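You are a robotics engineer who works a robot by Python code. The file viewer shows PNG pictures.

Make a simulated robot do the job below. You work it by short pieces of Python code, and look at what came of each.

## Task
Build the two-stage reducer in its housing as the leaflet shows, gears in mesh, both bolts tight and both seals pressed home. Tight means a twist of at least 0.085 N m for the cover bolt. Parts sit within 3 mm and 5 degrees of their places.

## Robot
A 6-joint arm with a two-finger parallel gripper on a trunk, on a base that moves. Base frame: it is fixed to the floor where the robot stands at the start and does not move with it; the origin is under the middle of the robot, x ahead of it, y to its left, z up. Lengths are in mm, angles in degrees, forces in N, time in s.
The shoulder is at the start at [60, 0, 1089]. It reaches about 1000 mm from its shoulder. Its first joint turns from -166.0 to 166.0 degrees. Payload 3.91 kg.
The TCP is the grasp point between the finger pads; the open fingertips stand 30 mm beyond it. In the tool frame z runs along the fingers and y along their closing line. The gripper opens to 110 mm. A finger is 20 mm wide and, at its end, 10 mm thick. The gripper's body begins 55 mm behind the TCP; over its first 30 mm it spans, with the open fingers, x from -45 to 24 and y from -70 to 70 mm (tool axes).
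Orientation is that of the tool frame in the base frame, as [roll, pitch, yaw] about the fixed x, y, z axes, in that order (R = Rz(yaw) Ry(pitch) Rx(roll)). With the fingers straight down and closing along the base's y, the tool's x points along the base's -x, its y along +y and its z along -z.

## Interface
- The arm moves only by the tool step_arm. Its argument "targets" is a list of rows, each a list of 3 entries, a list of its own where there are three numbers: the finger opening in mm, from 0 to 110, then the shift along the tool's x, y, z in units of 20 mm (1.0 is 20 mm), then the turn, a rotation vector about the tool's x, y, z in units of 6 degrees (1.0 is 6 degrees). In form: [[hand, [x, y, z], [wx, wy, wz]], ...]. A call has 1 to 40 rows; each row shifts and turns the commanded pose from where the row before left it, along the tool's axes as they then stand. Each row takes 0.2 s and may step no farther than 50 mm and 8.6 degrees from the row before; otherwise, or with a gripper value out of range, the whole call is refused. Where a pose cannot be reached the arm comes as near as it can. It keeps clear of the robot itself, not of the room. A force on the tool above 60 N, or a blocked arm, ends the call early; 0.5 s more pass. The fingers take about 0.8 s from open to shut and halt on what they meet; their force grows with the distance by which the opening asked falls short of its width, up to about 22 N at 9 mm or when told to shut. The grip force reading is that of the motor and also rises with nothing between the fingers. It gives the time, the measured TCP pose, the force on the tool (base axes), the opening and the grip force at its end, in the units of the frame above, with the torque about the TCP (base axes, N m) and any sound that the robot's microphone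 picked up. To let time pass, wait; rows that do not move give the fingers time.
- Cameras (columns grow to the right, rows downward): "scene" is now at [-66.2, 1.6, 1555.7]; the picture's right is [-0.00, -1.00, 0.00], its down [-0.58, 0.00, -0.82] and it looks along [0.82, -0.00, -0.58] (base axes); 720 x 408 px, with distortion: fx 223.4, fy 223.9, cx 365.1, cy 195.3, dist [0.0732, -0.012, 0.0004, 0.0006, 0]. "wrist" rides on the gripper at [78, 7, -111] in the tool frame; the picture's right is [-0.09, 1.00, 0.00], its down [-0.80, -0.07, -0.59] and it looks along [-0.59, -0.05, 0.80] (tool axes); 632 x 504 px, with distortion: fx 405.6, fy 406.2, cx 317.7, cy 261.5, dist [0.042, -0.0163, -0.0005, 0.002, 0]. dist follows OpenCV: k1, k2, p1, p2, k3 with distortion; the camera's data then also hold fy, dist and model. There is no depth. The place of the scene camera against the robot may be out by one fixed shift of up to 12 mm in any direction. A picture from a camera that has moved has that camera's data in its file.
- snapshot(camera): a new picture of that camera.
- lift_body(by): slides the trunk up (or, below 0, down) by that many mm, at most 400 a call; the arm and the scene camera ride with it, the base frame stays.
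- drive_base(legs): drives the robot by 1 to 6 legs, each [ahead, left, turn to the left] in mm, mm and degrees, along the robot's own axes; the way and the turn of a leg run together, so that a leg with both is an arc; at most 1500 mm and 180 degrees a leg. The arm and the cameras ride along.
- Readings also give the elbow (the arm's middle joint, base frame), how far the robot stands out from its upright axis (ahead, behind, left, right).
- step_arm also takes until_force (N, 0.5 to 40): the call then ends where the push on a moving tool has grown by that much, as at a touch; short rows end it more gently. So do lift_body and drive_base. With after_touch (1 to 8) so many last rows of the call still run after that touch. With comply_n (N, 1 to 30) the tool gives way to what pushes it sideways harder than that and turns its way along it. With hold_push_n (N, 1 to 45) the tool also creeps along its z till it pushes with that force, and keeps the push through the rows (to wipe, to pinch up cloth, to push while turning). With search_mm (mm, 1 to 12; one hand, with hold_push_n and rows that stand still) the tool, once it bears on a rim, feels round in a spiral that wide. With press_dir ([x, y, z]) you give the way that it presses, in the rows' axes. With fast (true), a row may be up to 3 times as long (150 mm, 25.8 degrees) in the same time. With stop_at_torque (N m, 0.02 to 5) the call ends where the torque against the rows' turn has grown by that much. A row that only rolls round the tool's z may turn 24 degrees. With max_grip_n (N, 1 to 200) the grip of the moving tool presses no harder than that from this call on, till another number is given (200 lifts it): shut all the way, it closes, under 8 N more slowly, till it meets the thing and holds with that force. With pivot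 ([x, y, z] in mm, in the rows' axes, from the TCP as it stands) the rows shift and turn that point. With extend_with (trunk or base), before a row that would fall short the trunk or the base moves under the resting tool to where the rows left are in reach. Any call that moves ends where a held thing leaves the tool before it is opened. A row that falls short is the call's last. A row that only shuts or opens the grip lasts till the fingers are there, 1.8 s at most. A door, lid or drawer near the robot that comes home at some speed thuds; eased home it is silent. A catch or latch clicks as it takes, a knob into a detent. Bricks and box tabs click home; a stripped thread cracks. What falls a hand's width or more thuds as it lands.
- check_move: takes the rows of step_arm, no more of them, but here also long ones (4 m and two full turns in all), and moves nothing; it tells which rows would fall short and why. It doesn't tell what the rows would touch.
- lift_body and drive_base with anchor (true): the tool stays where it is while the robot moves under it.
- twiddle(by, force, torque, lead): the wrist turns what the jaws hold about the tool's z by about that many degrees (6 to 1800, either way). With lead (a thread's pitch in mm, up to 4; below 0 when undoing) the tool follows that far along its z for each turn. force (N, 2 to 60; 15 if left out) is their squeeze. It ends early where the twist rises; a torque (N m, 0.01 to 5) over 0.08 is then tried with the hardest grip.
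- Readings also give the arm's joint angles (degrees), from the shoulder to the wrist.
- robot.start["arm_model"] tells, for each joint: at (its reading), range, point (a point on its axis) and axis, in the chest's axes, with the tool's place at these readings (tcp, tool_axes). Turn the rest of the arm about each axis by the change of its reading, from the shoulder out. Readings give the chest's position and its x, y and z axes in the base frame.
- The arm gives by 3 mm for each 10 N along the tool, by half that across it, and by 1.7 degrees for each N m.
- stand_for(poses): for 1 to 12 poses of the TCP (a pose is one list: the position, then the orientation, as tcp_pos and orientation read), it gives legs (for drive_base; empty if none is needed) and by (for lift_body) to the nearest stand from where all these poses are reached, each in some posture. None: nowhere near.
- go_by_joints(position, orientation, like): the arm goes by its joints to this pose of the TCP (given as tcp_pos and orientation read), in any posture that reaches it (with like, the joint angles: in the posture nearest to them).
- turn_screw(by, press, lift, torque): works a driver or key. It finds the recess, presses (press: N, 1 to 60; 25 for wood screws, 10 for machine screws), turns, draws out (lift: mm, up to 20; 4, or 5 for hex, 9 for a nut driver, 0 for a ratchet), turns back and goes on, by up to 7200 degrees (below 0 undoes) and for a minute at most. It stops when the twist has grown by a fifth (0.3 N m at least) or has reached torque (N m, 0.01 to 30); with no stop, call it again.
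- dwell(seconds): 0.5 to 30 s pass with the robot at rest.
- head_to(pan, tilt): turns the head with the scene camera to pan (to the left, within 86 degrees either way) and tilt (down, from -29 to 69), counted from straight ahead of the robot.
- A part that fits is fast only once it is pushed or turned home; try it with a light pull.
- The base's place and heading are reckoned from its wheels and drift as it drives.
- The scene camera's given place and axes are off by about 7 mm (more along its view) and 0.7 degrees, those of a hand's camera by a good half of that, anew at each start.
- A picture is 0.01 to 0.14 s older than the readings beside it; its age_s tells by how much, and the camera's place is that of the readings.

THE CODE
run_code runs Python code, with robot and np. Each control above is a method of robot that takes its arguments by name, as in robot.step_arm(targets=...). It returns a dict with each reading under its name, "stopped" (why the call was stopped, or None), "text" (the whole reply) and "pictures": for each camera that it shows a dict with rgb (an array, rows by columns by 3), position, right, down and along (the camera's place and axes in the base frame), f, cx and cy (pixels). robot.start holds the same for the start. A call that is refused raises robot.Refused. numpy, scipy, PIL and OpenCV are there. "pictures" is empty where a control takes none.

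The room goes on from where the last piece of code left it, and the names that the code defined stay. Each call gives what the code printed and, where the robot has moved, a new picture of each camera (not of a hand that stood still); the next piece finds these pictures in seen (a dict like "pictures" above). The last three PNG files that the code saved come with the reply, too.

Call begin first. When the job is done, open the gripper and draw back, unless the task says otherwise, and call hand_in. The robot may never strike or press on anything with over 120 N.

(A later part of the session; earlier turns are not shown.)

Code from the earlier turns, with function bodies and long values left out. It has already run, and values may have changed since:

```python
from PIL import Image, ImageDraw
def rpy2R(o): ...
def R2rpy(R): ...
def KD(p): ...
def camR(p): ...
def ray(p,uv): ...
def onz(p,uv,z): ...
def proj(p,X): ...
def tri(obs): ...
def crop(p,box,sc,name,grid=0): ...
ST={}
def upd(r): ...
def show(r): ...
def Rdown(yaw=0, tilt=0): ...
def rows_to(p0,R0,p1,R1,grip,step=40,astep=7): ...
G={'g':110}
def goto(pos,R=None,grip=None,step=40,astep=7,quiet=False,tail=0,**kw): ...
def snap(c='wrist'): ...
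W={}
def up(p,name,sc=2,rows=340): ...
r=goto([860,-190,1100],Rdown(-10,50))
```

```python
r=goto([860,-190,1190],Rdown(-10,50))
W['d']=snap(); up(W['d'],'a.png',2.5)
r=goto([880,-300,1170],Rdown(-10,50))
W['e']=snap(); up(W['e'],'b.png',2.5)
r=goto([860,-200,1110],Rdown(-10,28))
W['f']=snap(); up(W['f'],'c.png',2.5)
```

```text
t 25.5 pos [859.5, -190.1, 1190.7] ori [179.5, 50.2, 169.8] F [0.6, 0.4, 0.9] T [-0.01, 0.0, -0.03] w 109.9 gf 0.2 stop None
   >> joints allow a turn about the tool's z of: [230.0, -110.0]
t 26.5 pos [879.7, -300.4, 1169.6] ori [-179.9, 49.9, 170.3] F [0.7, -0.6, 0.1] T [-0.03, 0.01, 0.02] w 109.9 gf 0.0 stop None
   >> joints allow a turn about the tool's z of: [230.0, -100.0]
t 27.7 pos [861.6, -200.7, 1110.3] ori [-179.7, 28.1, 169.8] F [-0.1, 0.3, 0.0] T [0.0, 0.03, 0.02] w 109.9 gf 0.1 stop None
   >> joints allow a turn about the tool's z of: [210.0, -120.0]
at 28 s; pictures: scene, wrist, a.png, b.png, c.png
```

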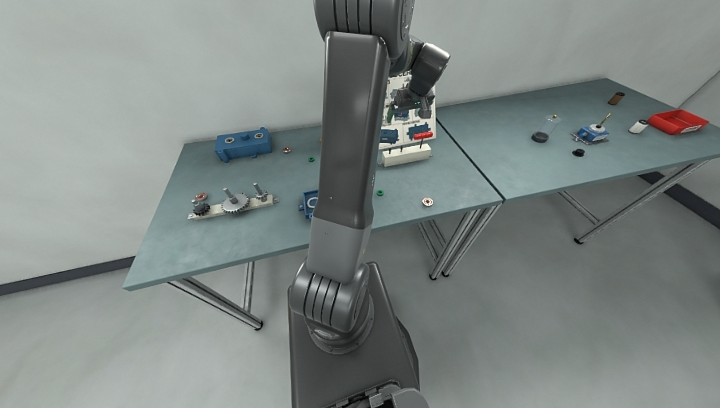

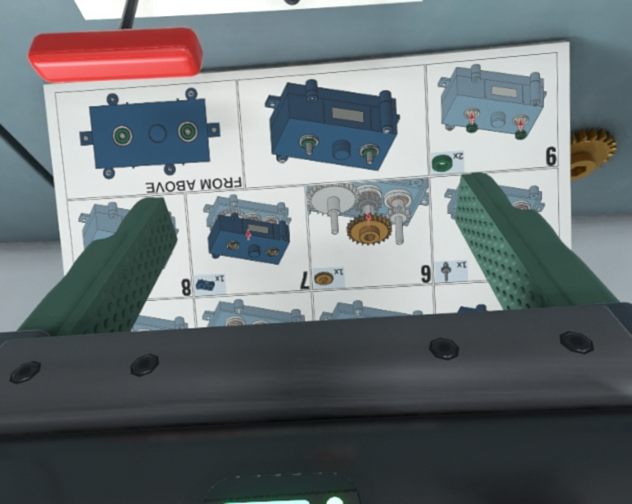

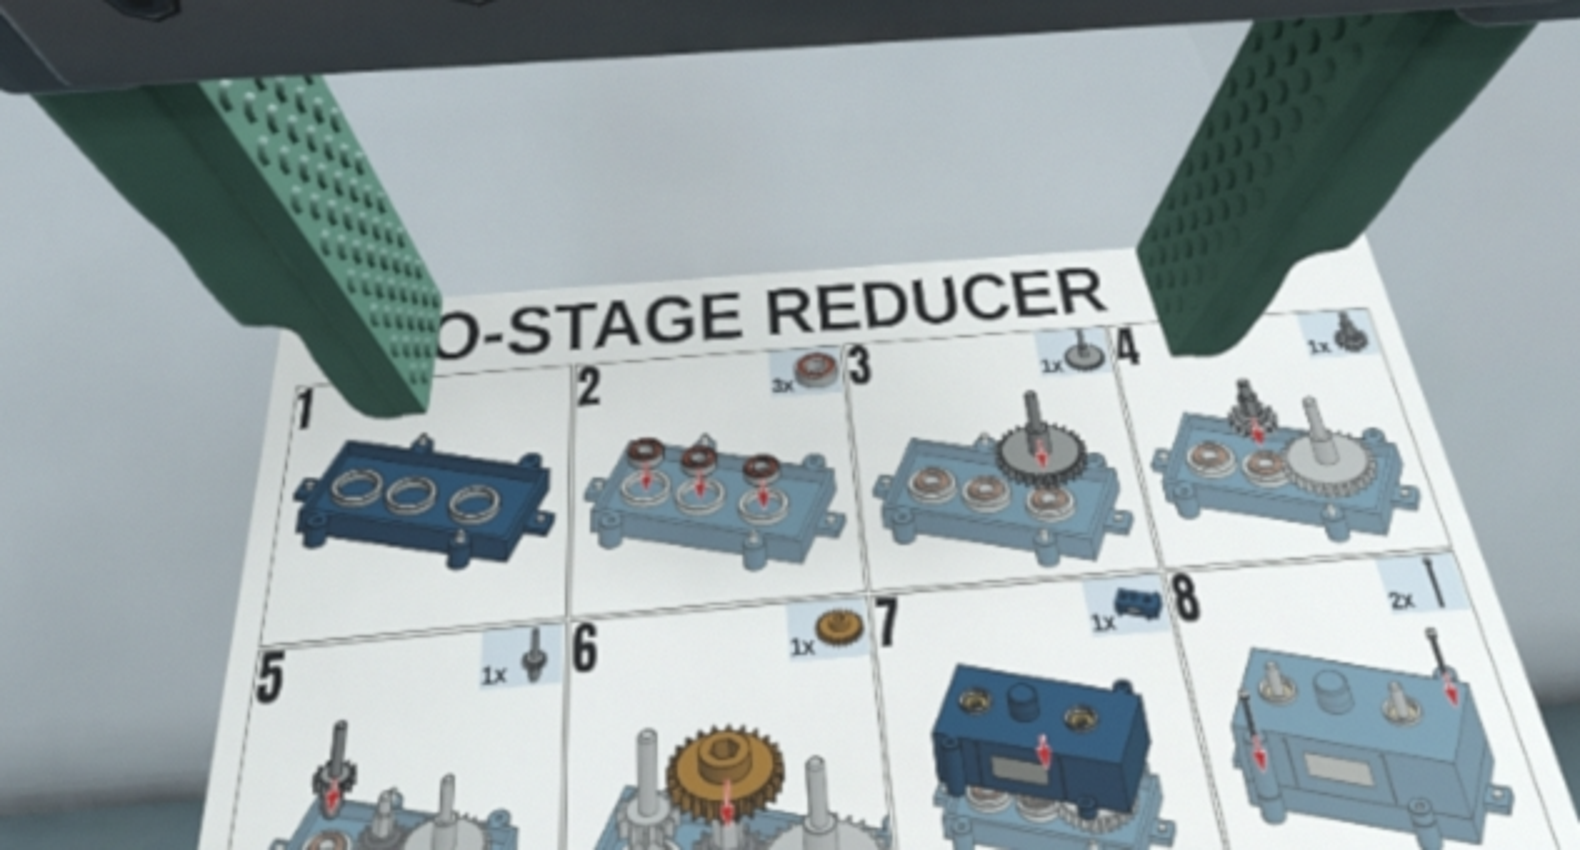

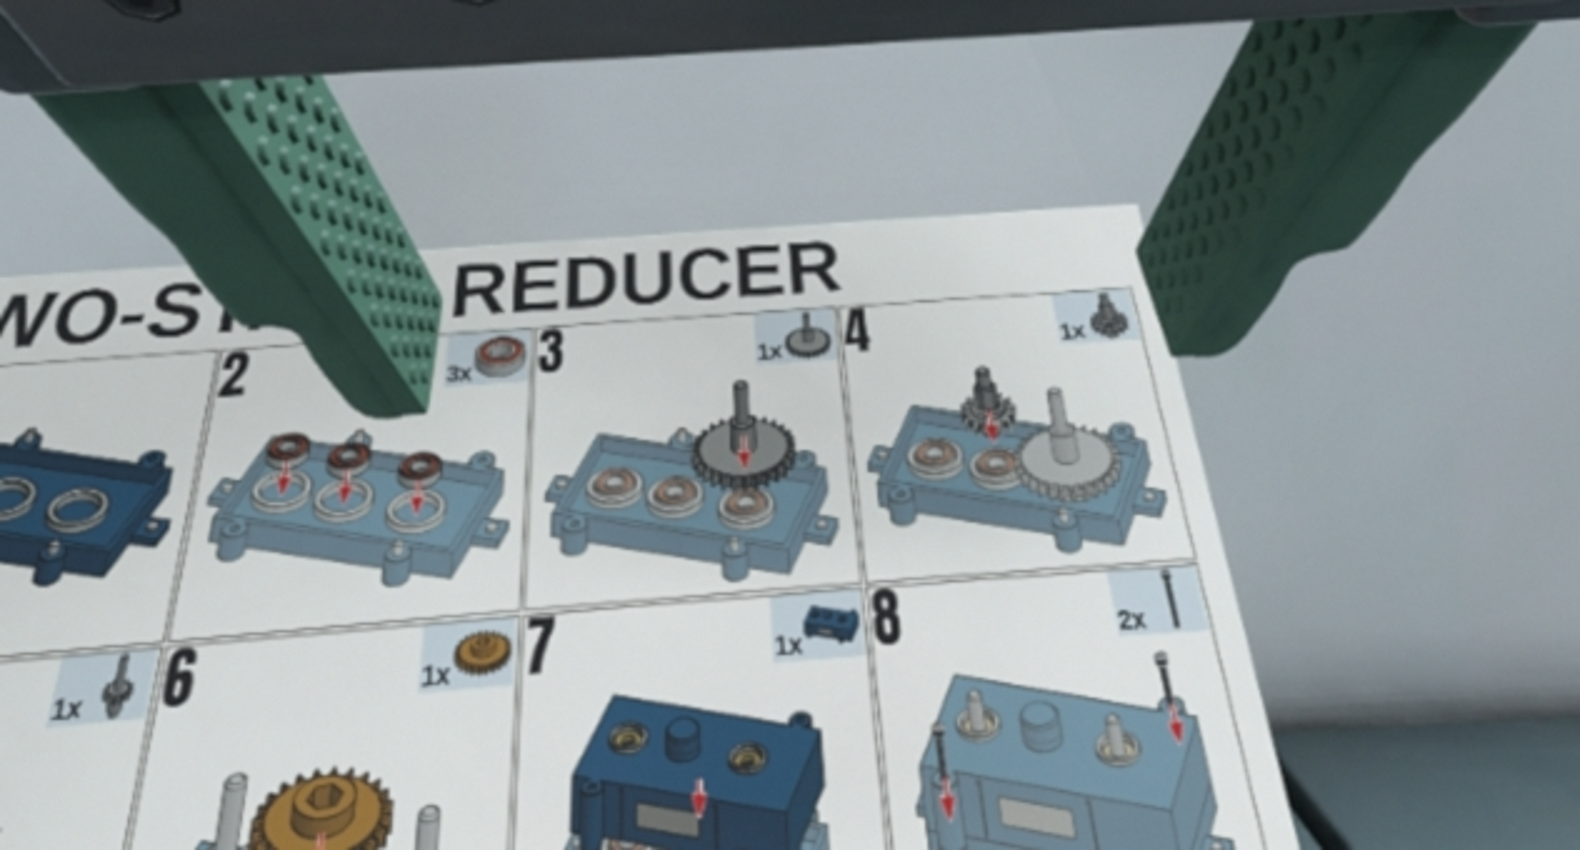

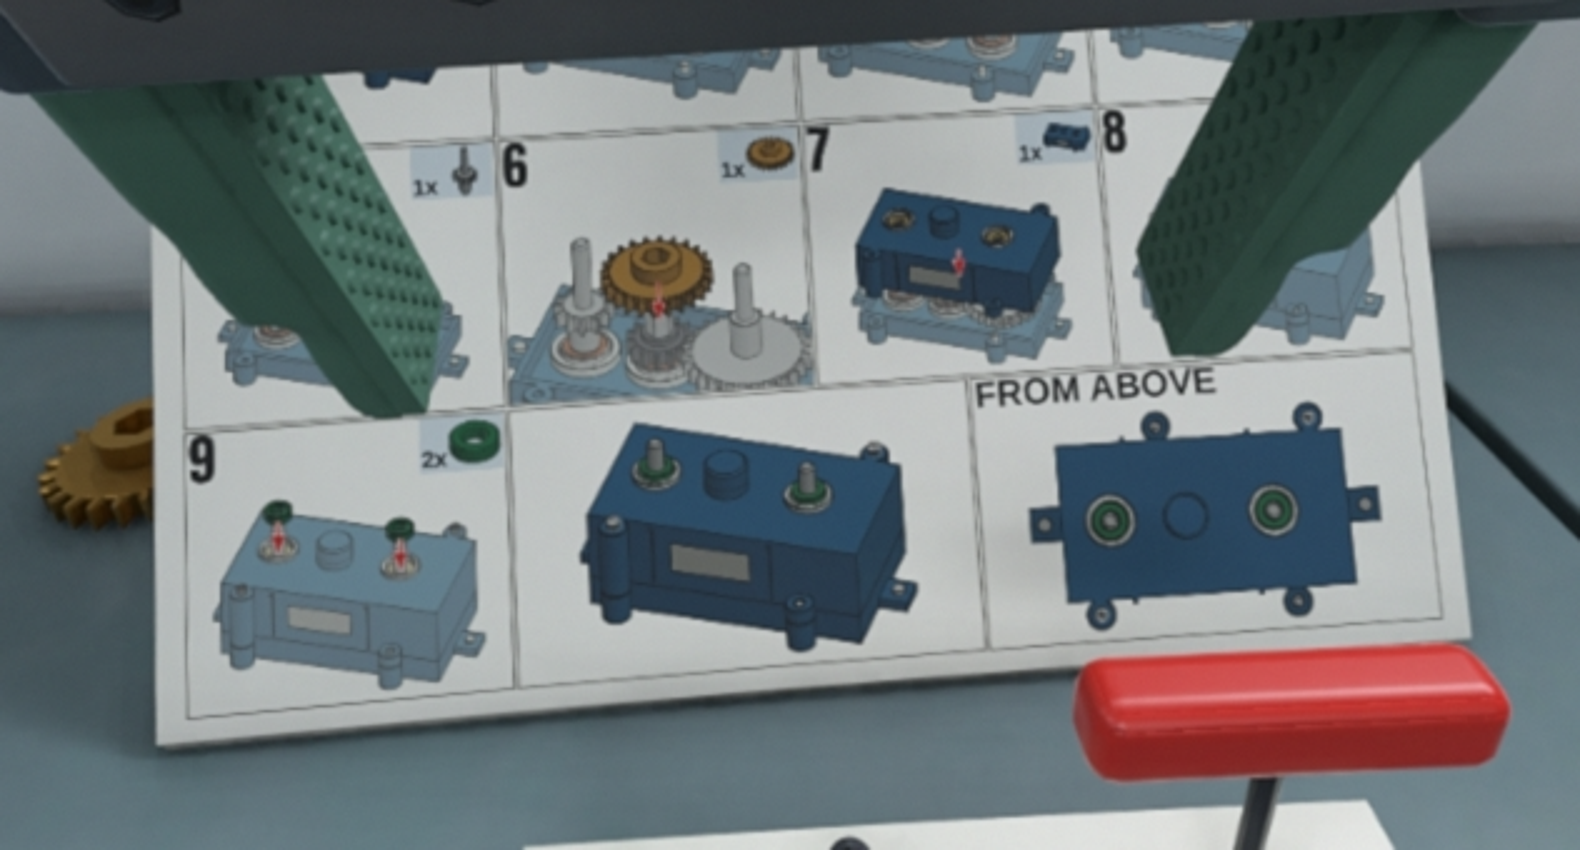

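```python
r=goto([790,-200,1120],Rdown(-10,0))
W['g']=snap(); up(W['g'],'a.png',2.5)
r=goto([930,130,1120],Rdown(-10,10))
W['h']=snap(); up(W['h'],'b.png',2.5)
r=goto([980,370,1120],Rdown(-10,10))
W['i']=snap(); up(W['i'],'c.png',2.5)
```

```text
t 29.0 pos [788.4, -200.6, 1121.1] ori [179.6, 0.0, 169.7] F [0.6, 0.3, 0.2] T [0.01, 0.03, 0.02] w 109.9 gf 0.0 stop None
   >> joints allow a turn about the tool's z of: [200.0, -130.0]
t 31.9 pos [928.6, 130.7, 1117.4] ori [-179.5, 9.6, 170.2] F [0.2, 0.2, 0.2] T [-0.01, -0.03, 0.05] w 109.9 gf 0.1 stop None
   >> joints allow a turn about the tool's z of: [160.0, -170.0]
t 34.3 pos [979.0, 368.9, 1121.4] ori [179.8, 10.2, 170.0] F [0.1, 0.2, 0.3] T [-0.03, -0.02, 0.01] w 109.9 gf 0.0 stop None
   >> joints allow a turn about the tool's z of: [140.0, -200.0]
at 34 s; pictures: scene, wrist, a.png, b.png, c.png
```

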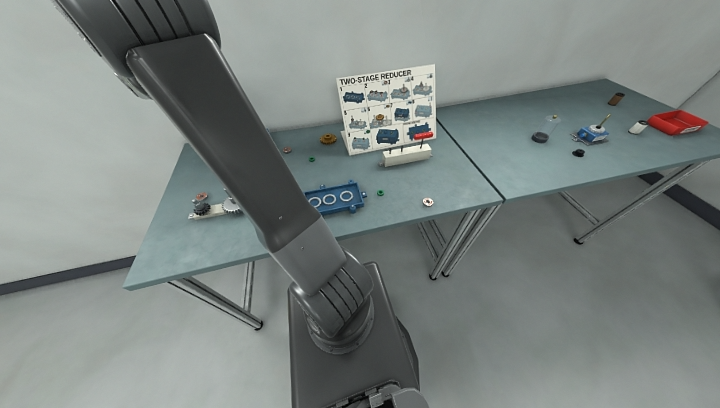

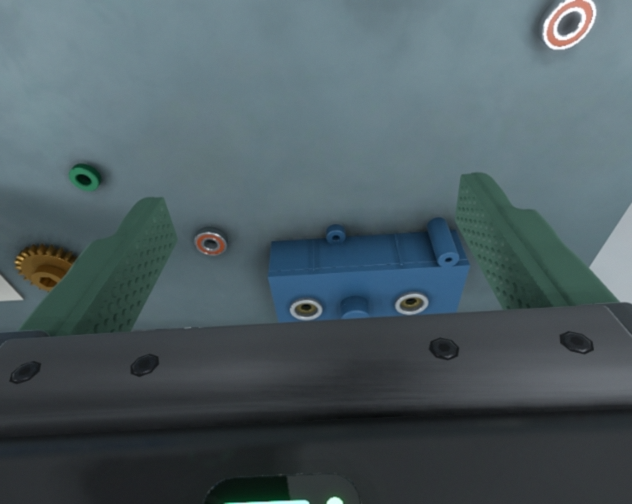

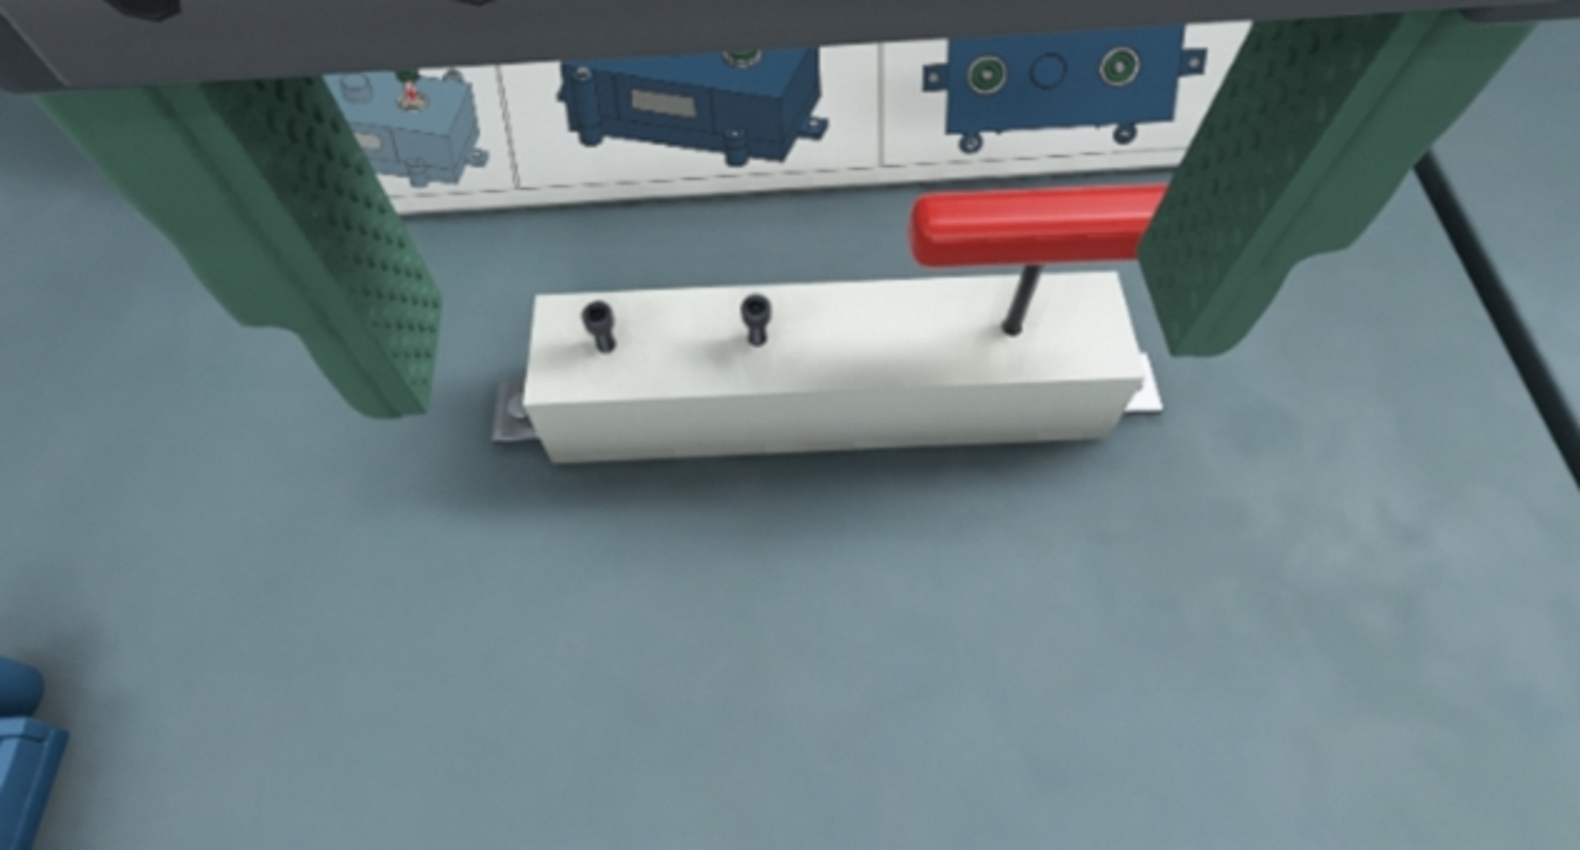

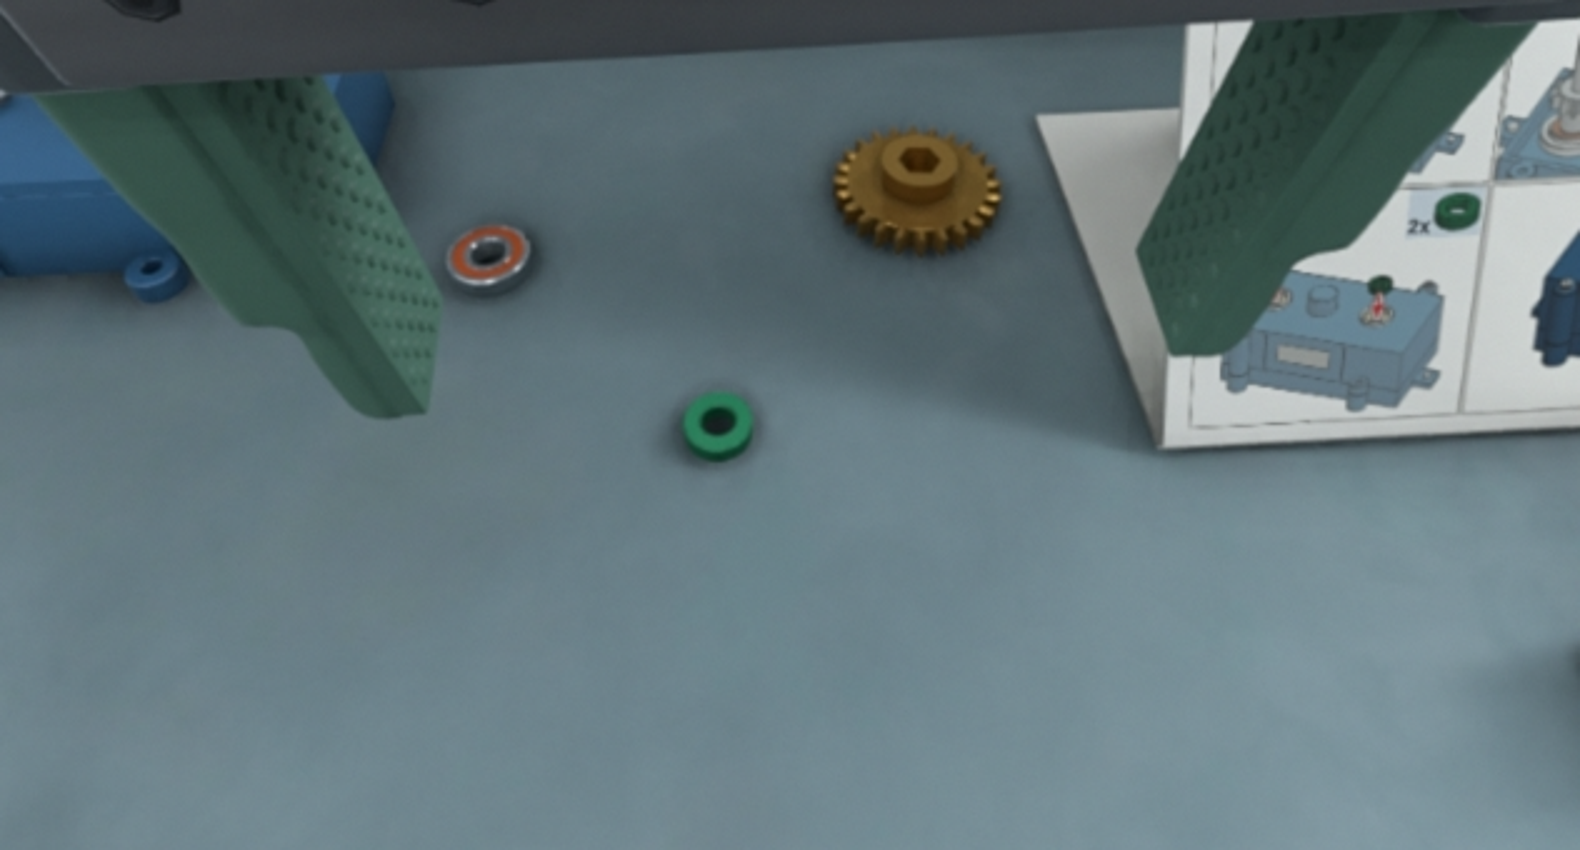

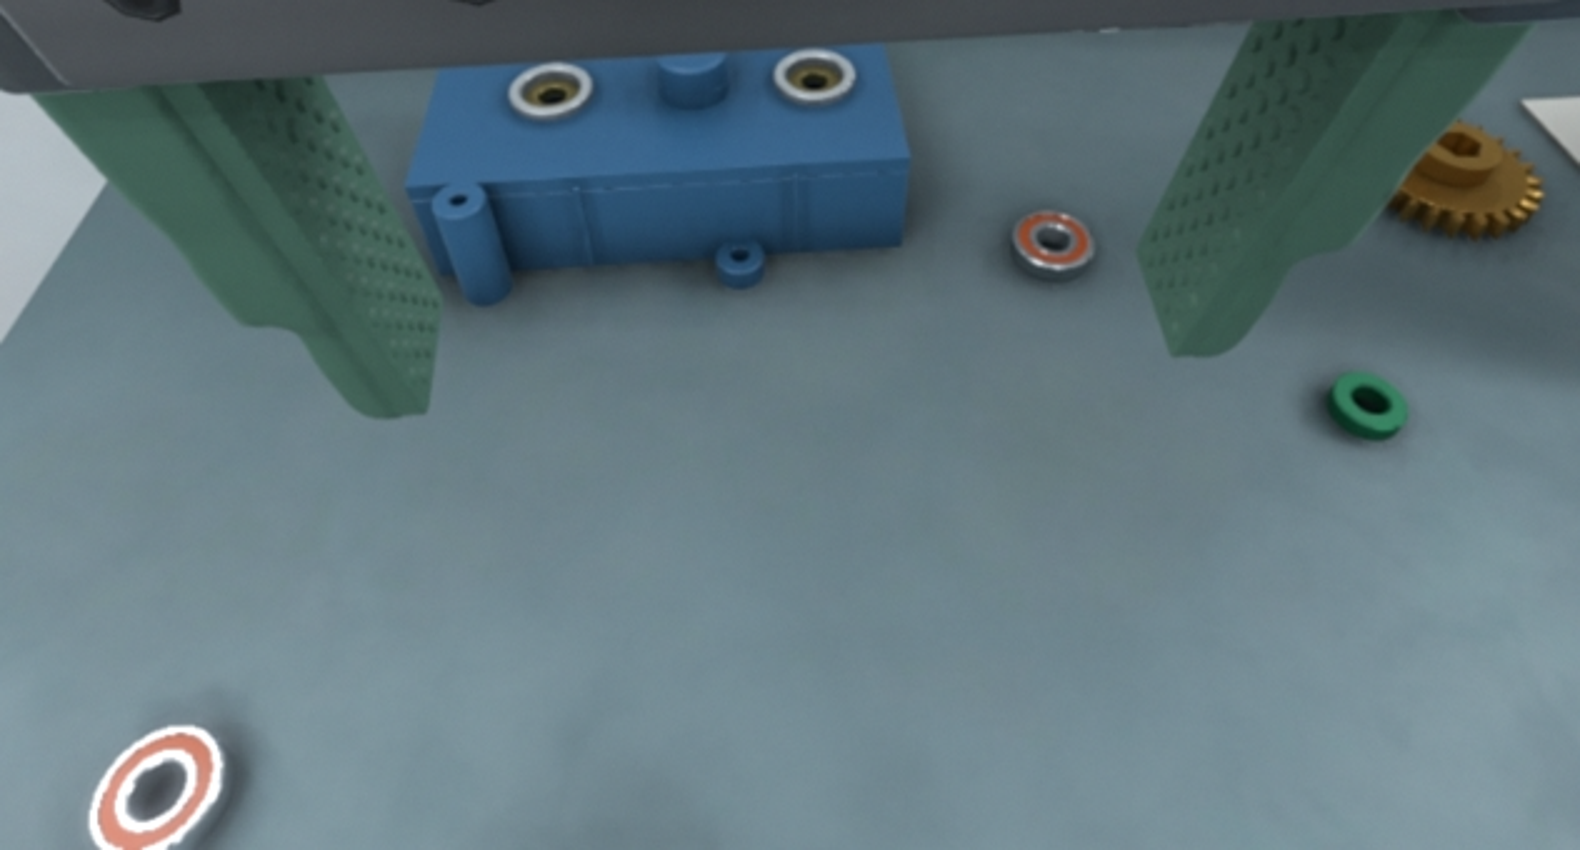

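```python
def U(X,Y,sc=2.5,rows=340): return np.array([632-X/sc-0.5,rows-Y/sc-0.5])
print('seal1',tri([(W['h'],U(718,422)),(W['i'],U(1368,402))]))
print('brg1',tri([(W['h'],U(489,253)),(W['i'],U(1052,238))]))
print('gear',tri([(W['h'],U(920,158)),(W['i'],U(1460,145))]))
print('lug',tri([(W['h'],U(151,267)),(W['i'],U(740,254))]))
print('brg3',tri([(W['a'],U(355,127,2)),(W['i'],U(157,792))]))
print('in shaft top',tri([(W['a'],U(776,127,2)),(W['b'],U(49,194,2))]))
print('seatL',tri([(W['a'],U(1128,323,2)),(W['b'],U(498,392,2))]))
print('bolt1',tri([(W['g'],U(597,315)),(W['b'],U(1243,44,2))]))
print('Tcorner',tri([(W['g'],U(1118,272)),(W['f'],U(1367,801))]))
print('Tl',tri([(W['g'],U(925,197)),(W['f'],U(1100,660))]))
print('leaf corner',tri([(W['h'],U(1162,448)),(W['f'],U(158,745))]))
print('leaf top corner',tri([(W['e'],U(1138,205)),(W['d'],U(1366,237))]))
sc=seen['scene']
for z in (200,400,600,750,800,850,880): print(z,onz(sc,(378,263),z),onz(sc,(289,287),z))
robot.head_to(pan=-70,tilt=55)
s2=snap('scene')
robot.head_to(pan=50,tilt=55)
s3=snap('scene')
crop(s2,(0,0,720,408),1.8,'a.png',50);crop(s3,(0,0,720,408),1.8,'b.png',50)
```

```text
seal1 (array([1048.55,  126.85,  892.02]), [array([-0. , -2.3]), array([0.4, 2.3])])
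brg1 (array([1155.55,  203.9 ,  895.41]), [array([-0. , -1.5]), array([0.1, 1.4])])
gear (array([1146.21,   13.12,  911.83]), [array([-0. , -2.3]), array([0. , 2.2])])
lug (array([1181.36,  338.25,  898.31]), [array([ 0. , -1.6]), array([0.1, 1.5])])
brg3 (array([1024.58,  543.05,  895.67]), [array([0.3, 0.2]), array([-0.4, -0.2])])
in shaft top (array([901.9 , 346.77, 982.39]), [array([0.1, 1.5]), array([-0.2, -1.6])])
seatL (array([805.55, 192.03, 899.15]), [array([0.4, 1.5]), array([-0.1, -1.6])])
bolt1 (array([ 849.76, -168.51,  992.95]), [array([-2.4, -9.4]), array([2.1, 6.8])])
Tcorner (array([ 874.5 , -354.36,  907.6 ]), [array([-0.1, -0.4]), array([0.4, 0.7])])
Tl (array([ 872.72, -268.  ,  988.87]), [array([-0.3, -0.6]), array([0.6, 0.9])])
leaf corner (array([1001.99,  -30.33,  886.42]), [array([-0. ,  0.4]), array([ 0.2, -0.5])])
leaf top corner (array([1061.78, -468.17, 1145.62]), [array([ 0.1, -0.9]), array([-0.1,  0.8])])
200 [770.95 -70.65 200.  ] [868.64 452.37 200.  ]
400 [698.47 -22.45 400.  ] [781.48 421.95 400.  ]
600 [625.99  25.74 600.  ] [694.31 391.54 600.  ]
750 [571.63  61.88 750.  ] [628.94 368.73 750.  ]
800 [553.51  73.93 800.  ] [607.15 361.12 800.  ]
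850 [535.39  85.98 850.  ] [585.36 353.52 850.  ]
880 [524.52  93.21 880.  ] [572.29 348.96 880.  ]
at 38 s; pictures: scene, wrist, a.png, b.png
```

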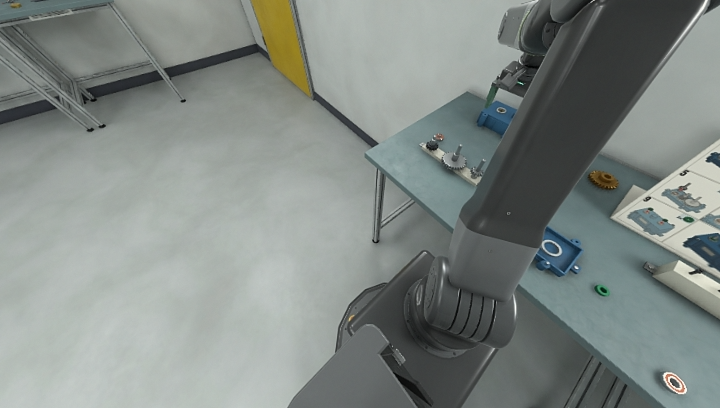

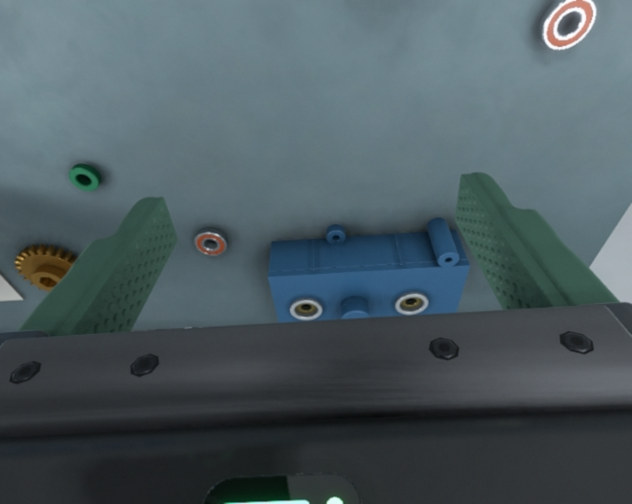

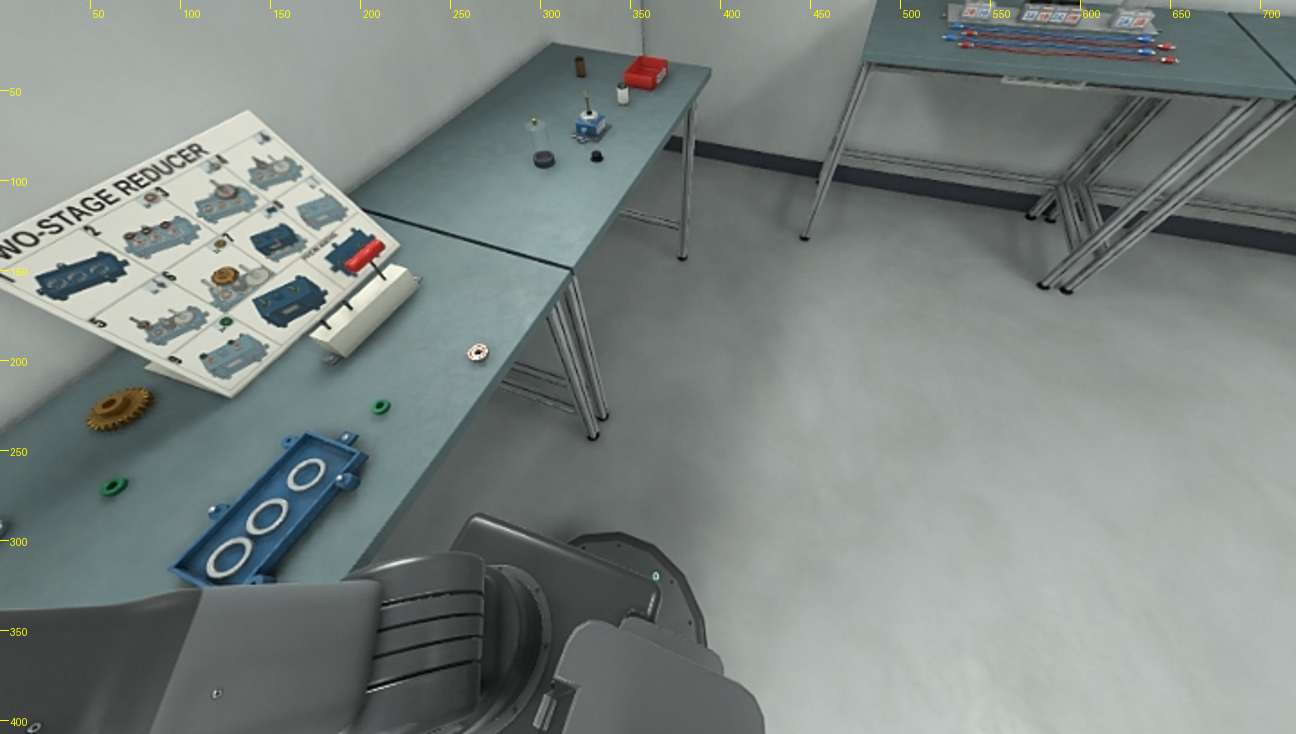

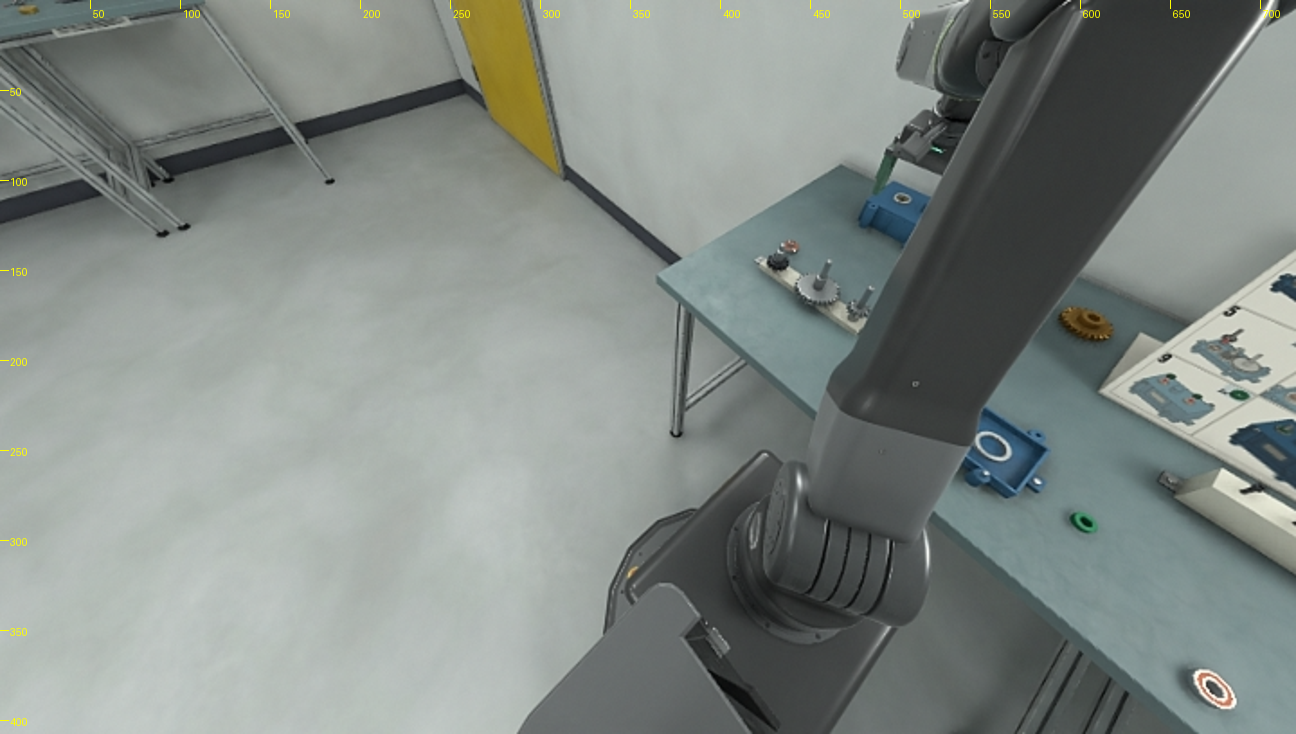

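```python
print('plate R',tri([(sc,(377,263)),(s2,(265,285))]))
print('plate L',tri([(sc,(289,287)),(s3,(425,250))]))
E=[onz(s3,(365,154),886),onz(s3,(452,227),886),onz(s2,(317,150),886),onz(s2,(200,314),886),onz(sc,(123,287),886),onz(sc,(504,199),886)]
c=np.array([373.2,256.2]);h=np.radians(-10.6);n=np.array([np.cos(h),np.sin(h)]);t=np.array([-n[1],n[0]])
for e in E: print(e,(e[:2]-c)@n,(e[:2]-c)@t)
for nm,X in dict(pR=tri([(sc,(377,263)),(s2,(265,285))])[0],pL=tri([(sc,(289,287)),(s3,(425,250))])[0],knob=onz(W['i'],U(692,62),1000),knob2=onz(W['i'],U(692,62),980)).items(): print(nm,X,(X[:2]-c)@n,(X[:2]-c)@t)
o=list(R2rpy(Rdown(-10)))
poses=[[1240,350,1000]+o,[1240,350,1080]+o,[1146,13,930]+o,[865,-320,1100]+o,[1024,543,915]+o,[800,130,930]+o,[740,220,1150]+o,[670,-170,915]+o]
print(robot.stand_for(poses=poses))
```

```text
plate R (array([554.17,  78.97, 794.84]), [array([-0.5,  1.1]), array([-0.4, -1.2])])
plate L (array([622.88, 366.67, 777.06]), [array([-1. , -1.4]), array([-0.4,  1.6])])
[770.27 753.4  886.  ] 298.8289591887511 561.7601644910638
[695.59 338.93 886.  ] 301.6705150386277 140.61821598790416
[ 523.4  -421.98  886.  ] 272.39116936064283 -638.9788604678471
[635.49 182.66 886.  ] 271.3398563237992 -24.036405070356974
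[768.26 735.67 886.  ] 300.1138657958238 543.9637297751045
[ 543.88 -431.39  886.  ] 294.2476772268887 -644.4630765933423
pR [554.17  78.97 794.84] 210.48745194638343 -140.91355861413876
pL [622.88 366.67 777.06] 225.0983849136753 154.51337679906732
knob [1181.61  350.72 1000.  ] 777.2315775098764 241.61551219813904
knob2 [1209.27  346.9   980.  ] 805.1143974502805 242.95264898749696
{'stopped': None, 'text': 'legs: [[300.0, -75.0, 0.0], [0.0, 0.0, -15.0]]\nby: -200.0', 'legs': [[300.0, -75.0, 0.0], [0.0, 0.0, -15.0]], 'by': -200.0, 'pictures': {}}
at 38 s; pictures: scene, wrist
```

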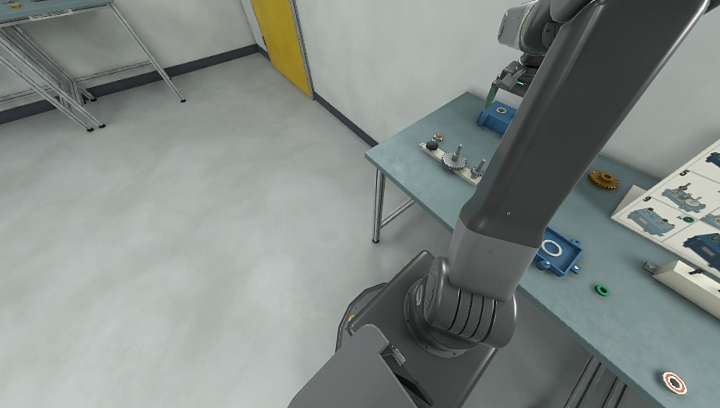

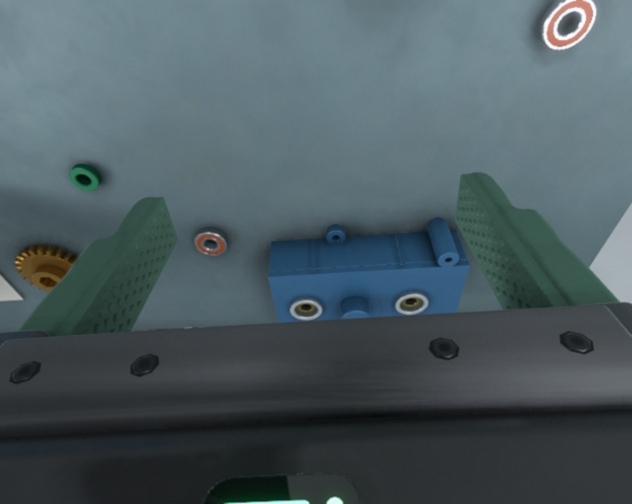

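```python
robot.head_to(pan=-25,tilt=50)
print(robot.check_move(targets=rows_to(ST['pos'],ST['R'],[730,380,1120],Rdown(-10,-35),110))['text'])
r=goto([730,380,1120],Rdown(-10,-35))
W['j']=snap(); up(W['j'],'a.png',2)
r=goto([700,100,1120],Rdown(-10,-35))
W['k']=snap(); up(W['k'],'b.png',2)
```

```text
every row is in reach
t 42.6 pos [731.2, 380.1, 1119.9] ori [179.7, -35.0, 170.0] F [0.0, -1.1, 0.2] T [0.02, 0.01, -0.01] w 109.9 gf 0.1 stop None
   >> joints allow a turn about the tool's z of: [140.0, -200.0]
t 45.2 pos [701.5, 100.0, 1120.2] ori [-179.9, -35.2, 170.2] F [0.0, 0.1, 0.0] T [0.04, -0.02, 0.02] w 109.9 gf 0.1 stop None
   >> joints allow a turn about the tool's z of: [170.0, -160.0]
at 45 s; pictures: scene, wrist, a.png, b.png
```

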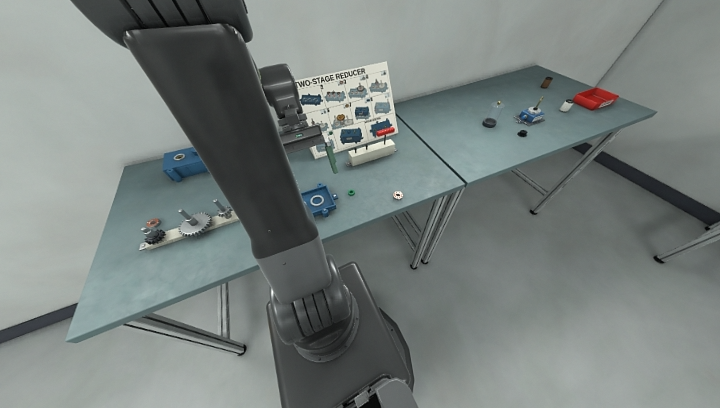

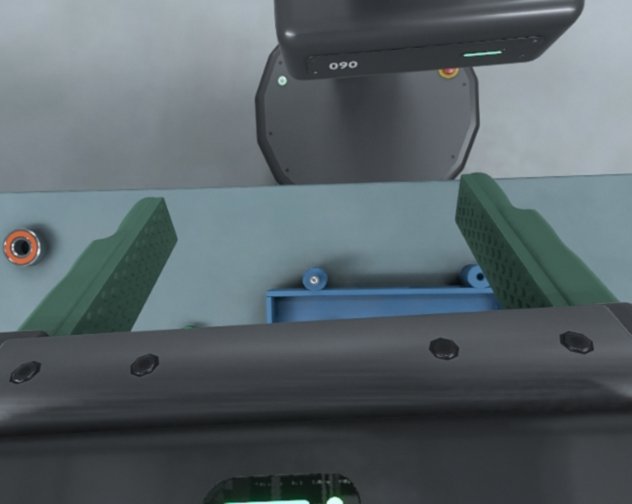

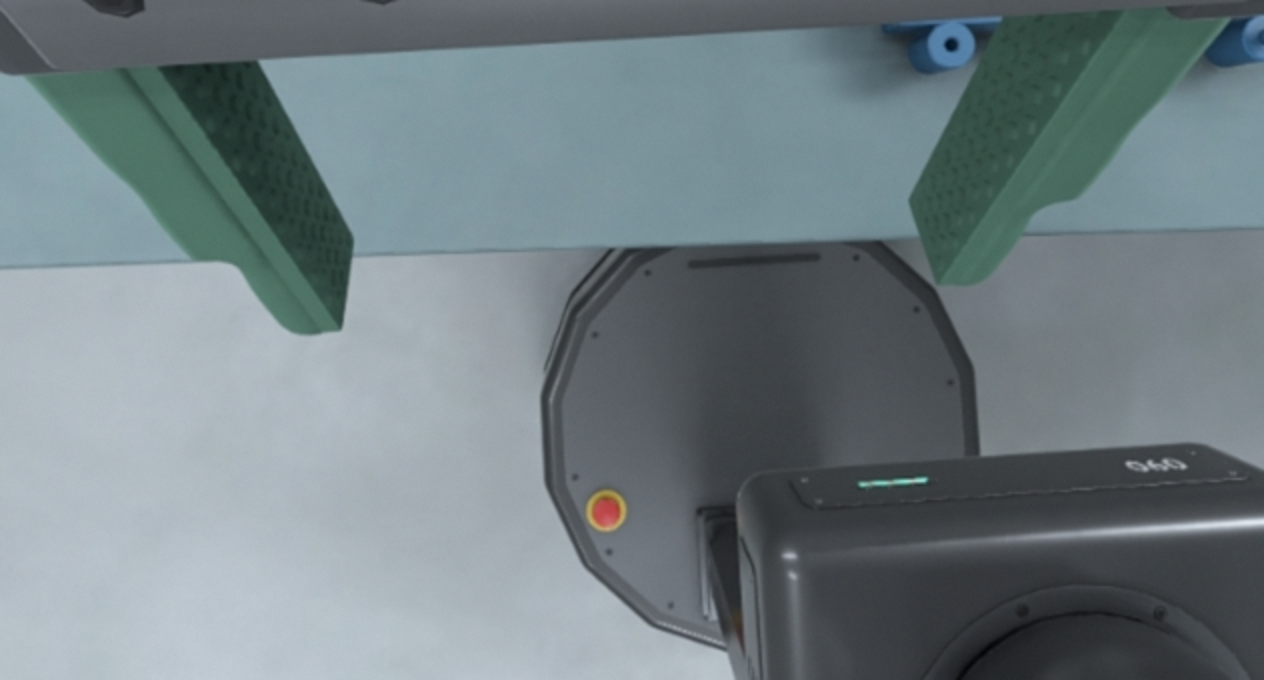

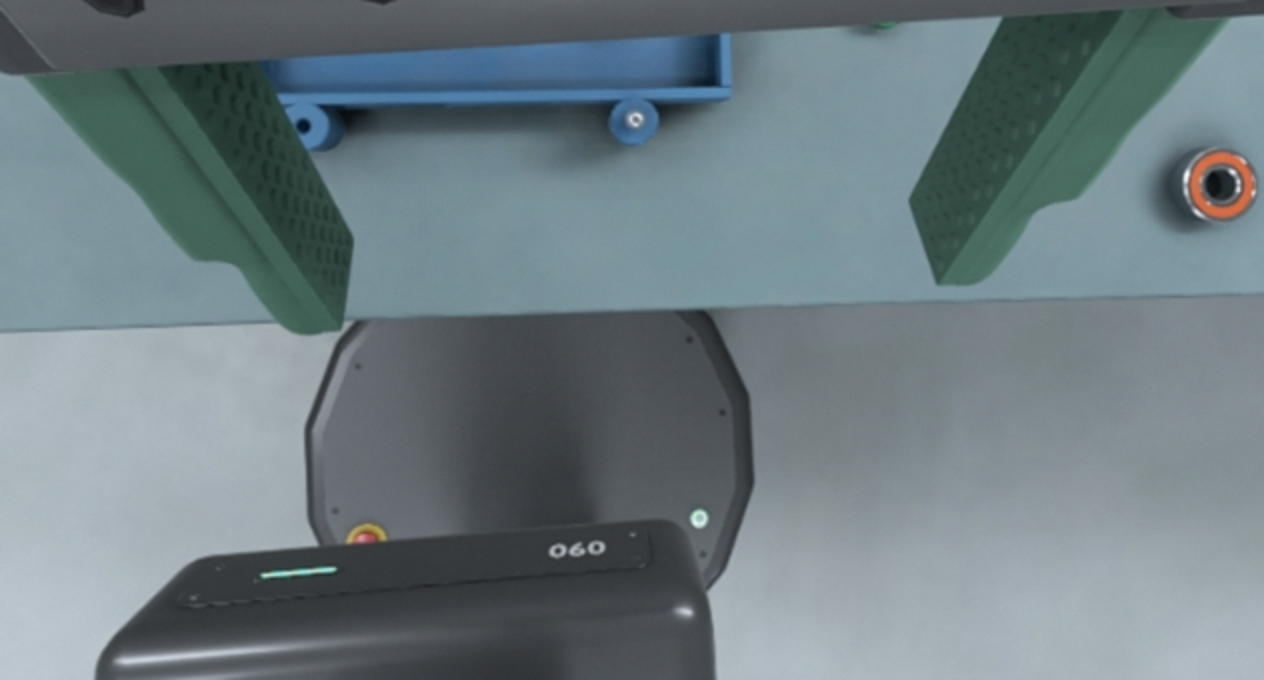

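```python
X,_=tri([(W['j'],U(1156,465,2)),(W['k'],U(577,549,2))]);print(X,_,(X[:2]-c)@n,(X[:2]-c)@t)
for p,uv in ((W['j'],U(100,265,2)),(W['j'],U(1200,230,2)),(W['k'],U(100,329,2)),(W['k'],U(1200,295,2))):
    e=onz(p,uv,884);print(e,(e[:2]-c)@n,(e[:2]-c)@t)
```

```text
[530.08 152.47 864.21] [array([0.2, 0.6]), array([-0.1, -0.7])] 173.28270845258692 -73.10277619531593
[747.12 600.32 884.  ] 304.23724288005496 407.03365894255523
[638.19 114.79 884.  ] 286.4760806236378 -90.25257191088963
[686.41 326.71 884.  ] 294.89662364265405 126.92510559235538
[ 577.92 -159.71  884.  ] 277.7342366907077 -371.1552688662622
at 45 s; pictures: none, as the robot has not moved
```

```python
r=goto([760,200,1150],Rdown(-10,0))
r=upd(robot.drive_base(legs=[[48,40,-1.8]])); print(r['text'])
for i in range(3):
    r=upd(robot.step_arm(targets=[[110,[0,0,0],[0,0,0]]]*2)); show(r)
r=upd(robot.dwell(seconds=1)); show(r)
r=upd(robot.dwell(seconds=1)); show(r)
for i in range(4):
    r=upd(robot.step_arm(targets=[[110,[0,0,0.025],[0,0,0]]])); show(r)
```

```text
t 47.0 pos [760.3, 199.1, 1152.2] ori [179.9, 0.3, 169.8] F [0.2, -0.2, -0.2] T [-0.01, -0.01, -0.01] w 109.9 gf 0.1 stop None
   >> joints allow a turn about the tool's z of: [150.0, -180.0]
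time: 48.3
tcp_pos: [812.1, 216.9, 1151.6]
orientation: [180.0, 0.3, 167.9]
ft_force: [-0.1, 0.7, 0.5]
torque: [0.0, -0.02, 0.03]
grip_width: 109.9
grasp_force: 0.0
joint angles: [-14.0, 6.5, 0.0, 102.6, 0.0, 70.7, 13.6]
elbow: [483.3, 271.6, 1522.8]
trunk travel left (down, up): [-504.0, 36.0]
robot x, y, heading: [426.5, 283.5, -12.4]
stands out: [435.0, 280.0, 280.0, 280.0]
chest position: [427.4, 286.2, 1087.8]
chest axes: [[0.9768, -0.2143, -0.0004], [0.2143, 0.9768, -0.0002], [0.0004, 0.0001, 1.0]]
head pan, tilt: [-25.0, 50.1]
t 48.8 pos [812.0, 216.9, 1151.7] ori [180.0, 0.3, 167.9] F [0.7, 0.3, -0.1] T [0.0, -0.01, 0.0] w 109.9 gf 0.1 stop None
   >> mean force: [-0.15, -0.58, -0.04]
   >> joints allow a turn about the tool's z of: [150.0, -180.0]
t 49.3 pos [812.1, 216.9, 1151.7] ori [180.0, 0.3, 167.9] F [-0.3, 0.6, 0.1] T [0.02, -0.02, -0.01] w 109.9 gf 0.1 stop None
   >> mean force: [0.17, 0.02, -0.03]
   >> joints allow a turn about the tool's z of: [150.0, -180.0]
t 49.8 pos [812.1, 216.9, 1151.7] ori [180.0, 0.3, 167.9] F [0.0, 0.0, 0.4] T [-0.01, 0.01, 0.02] w 109.9 gf 0.0 stop None
   >> mean force: [-0.22, 0.07, 0.32]
   >> joints allow a turn about the tool's z of: [150.0, -180.0]
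t 50.8 pos [812.0, 216.9, 1151.7] ori [180.0, 0.3, 167.9] F [-0.1, 0.0, 0.6] T [-0.01, -0.02, 0.02] w 109.9 gf 0.0 stop None
   >> mean force: [-0.27, -0.06, -0.31]
t 51.8 pos [812.0, 216.9, 1151.7] ori [180.0, 0.3, 167.9] F [0.2, -0.2, 0.6] T [0.01, 0.03, 0.03] w 109.9 gf 0.0 stop None
   >> mean force: [0.04, -0.04, -0.11]
t 52.1 pos [812.0, 216.9, 1151.7] ori [180.0, 0.3, 167.9] F [0.5, 0.2, -1.1] T [-0.04, -0.01, 0.0] w 109.9 gf 0.0 stop None
   >> joints allow a turn about the tool's z of: [150.0, -180.0]
t 52.5 pos [812.3, 217.9, 1150.4] ori [180.0, 0.3, 167.9] F [0.4, -0.4, 1.0] T [-0.01, 0.03, -0.02] w 109.9 gf 0.1 stop None
   >> joints allow a turn about the tool's z of: [150.0, -180.0]
t 52.8 pos [812.2, 217.9, 1150.4] ori [180.0, 0.3, 167.9] F [0.7, 0.4, 0.1] T [0.0, 0.02, 0.01] w 109.9 gf 0.1 stop None
   >> joints allow a turn about the tool's z of: [150.0, -180.0]
t 53.4 pos [812.3, 217.5, 1149.2] ori [180.0, 0.3, 167.9] F [-0.5, -0.1, 0.2] T [-0.02, -0.01, 0.01] w 109.9 gf 0.0 stop None
   >> joints allow a turn about the tool's z of: [150.0, -180.0]
at 53 s; pictures: scene, wrist
```

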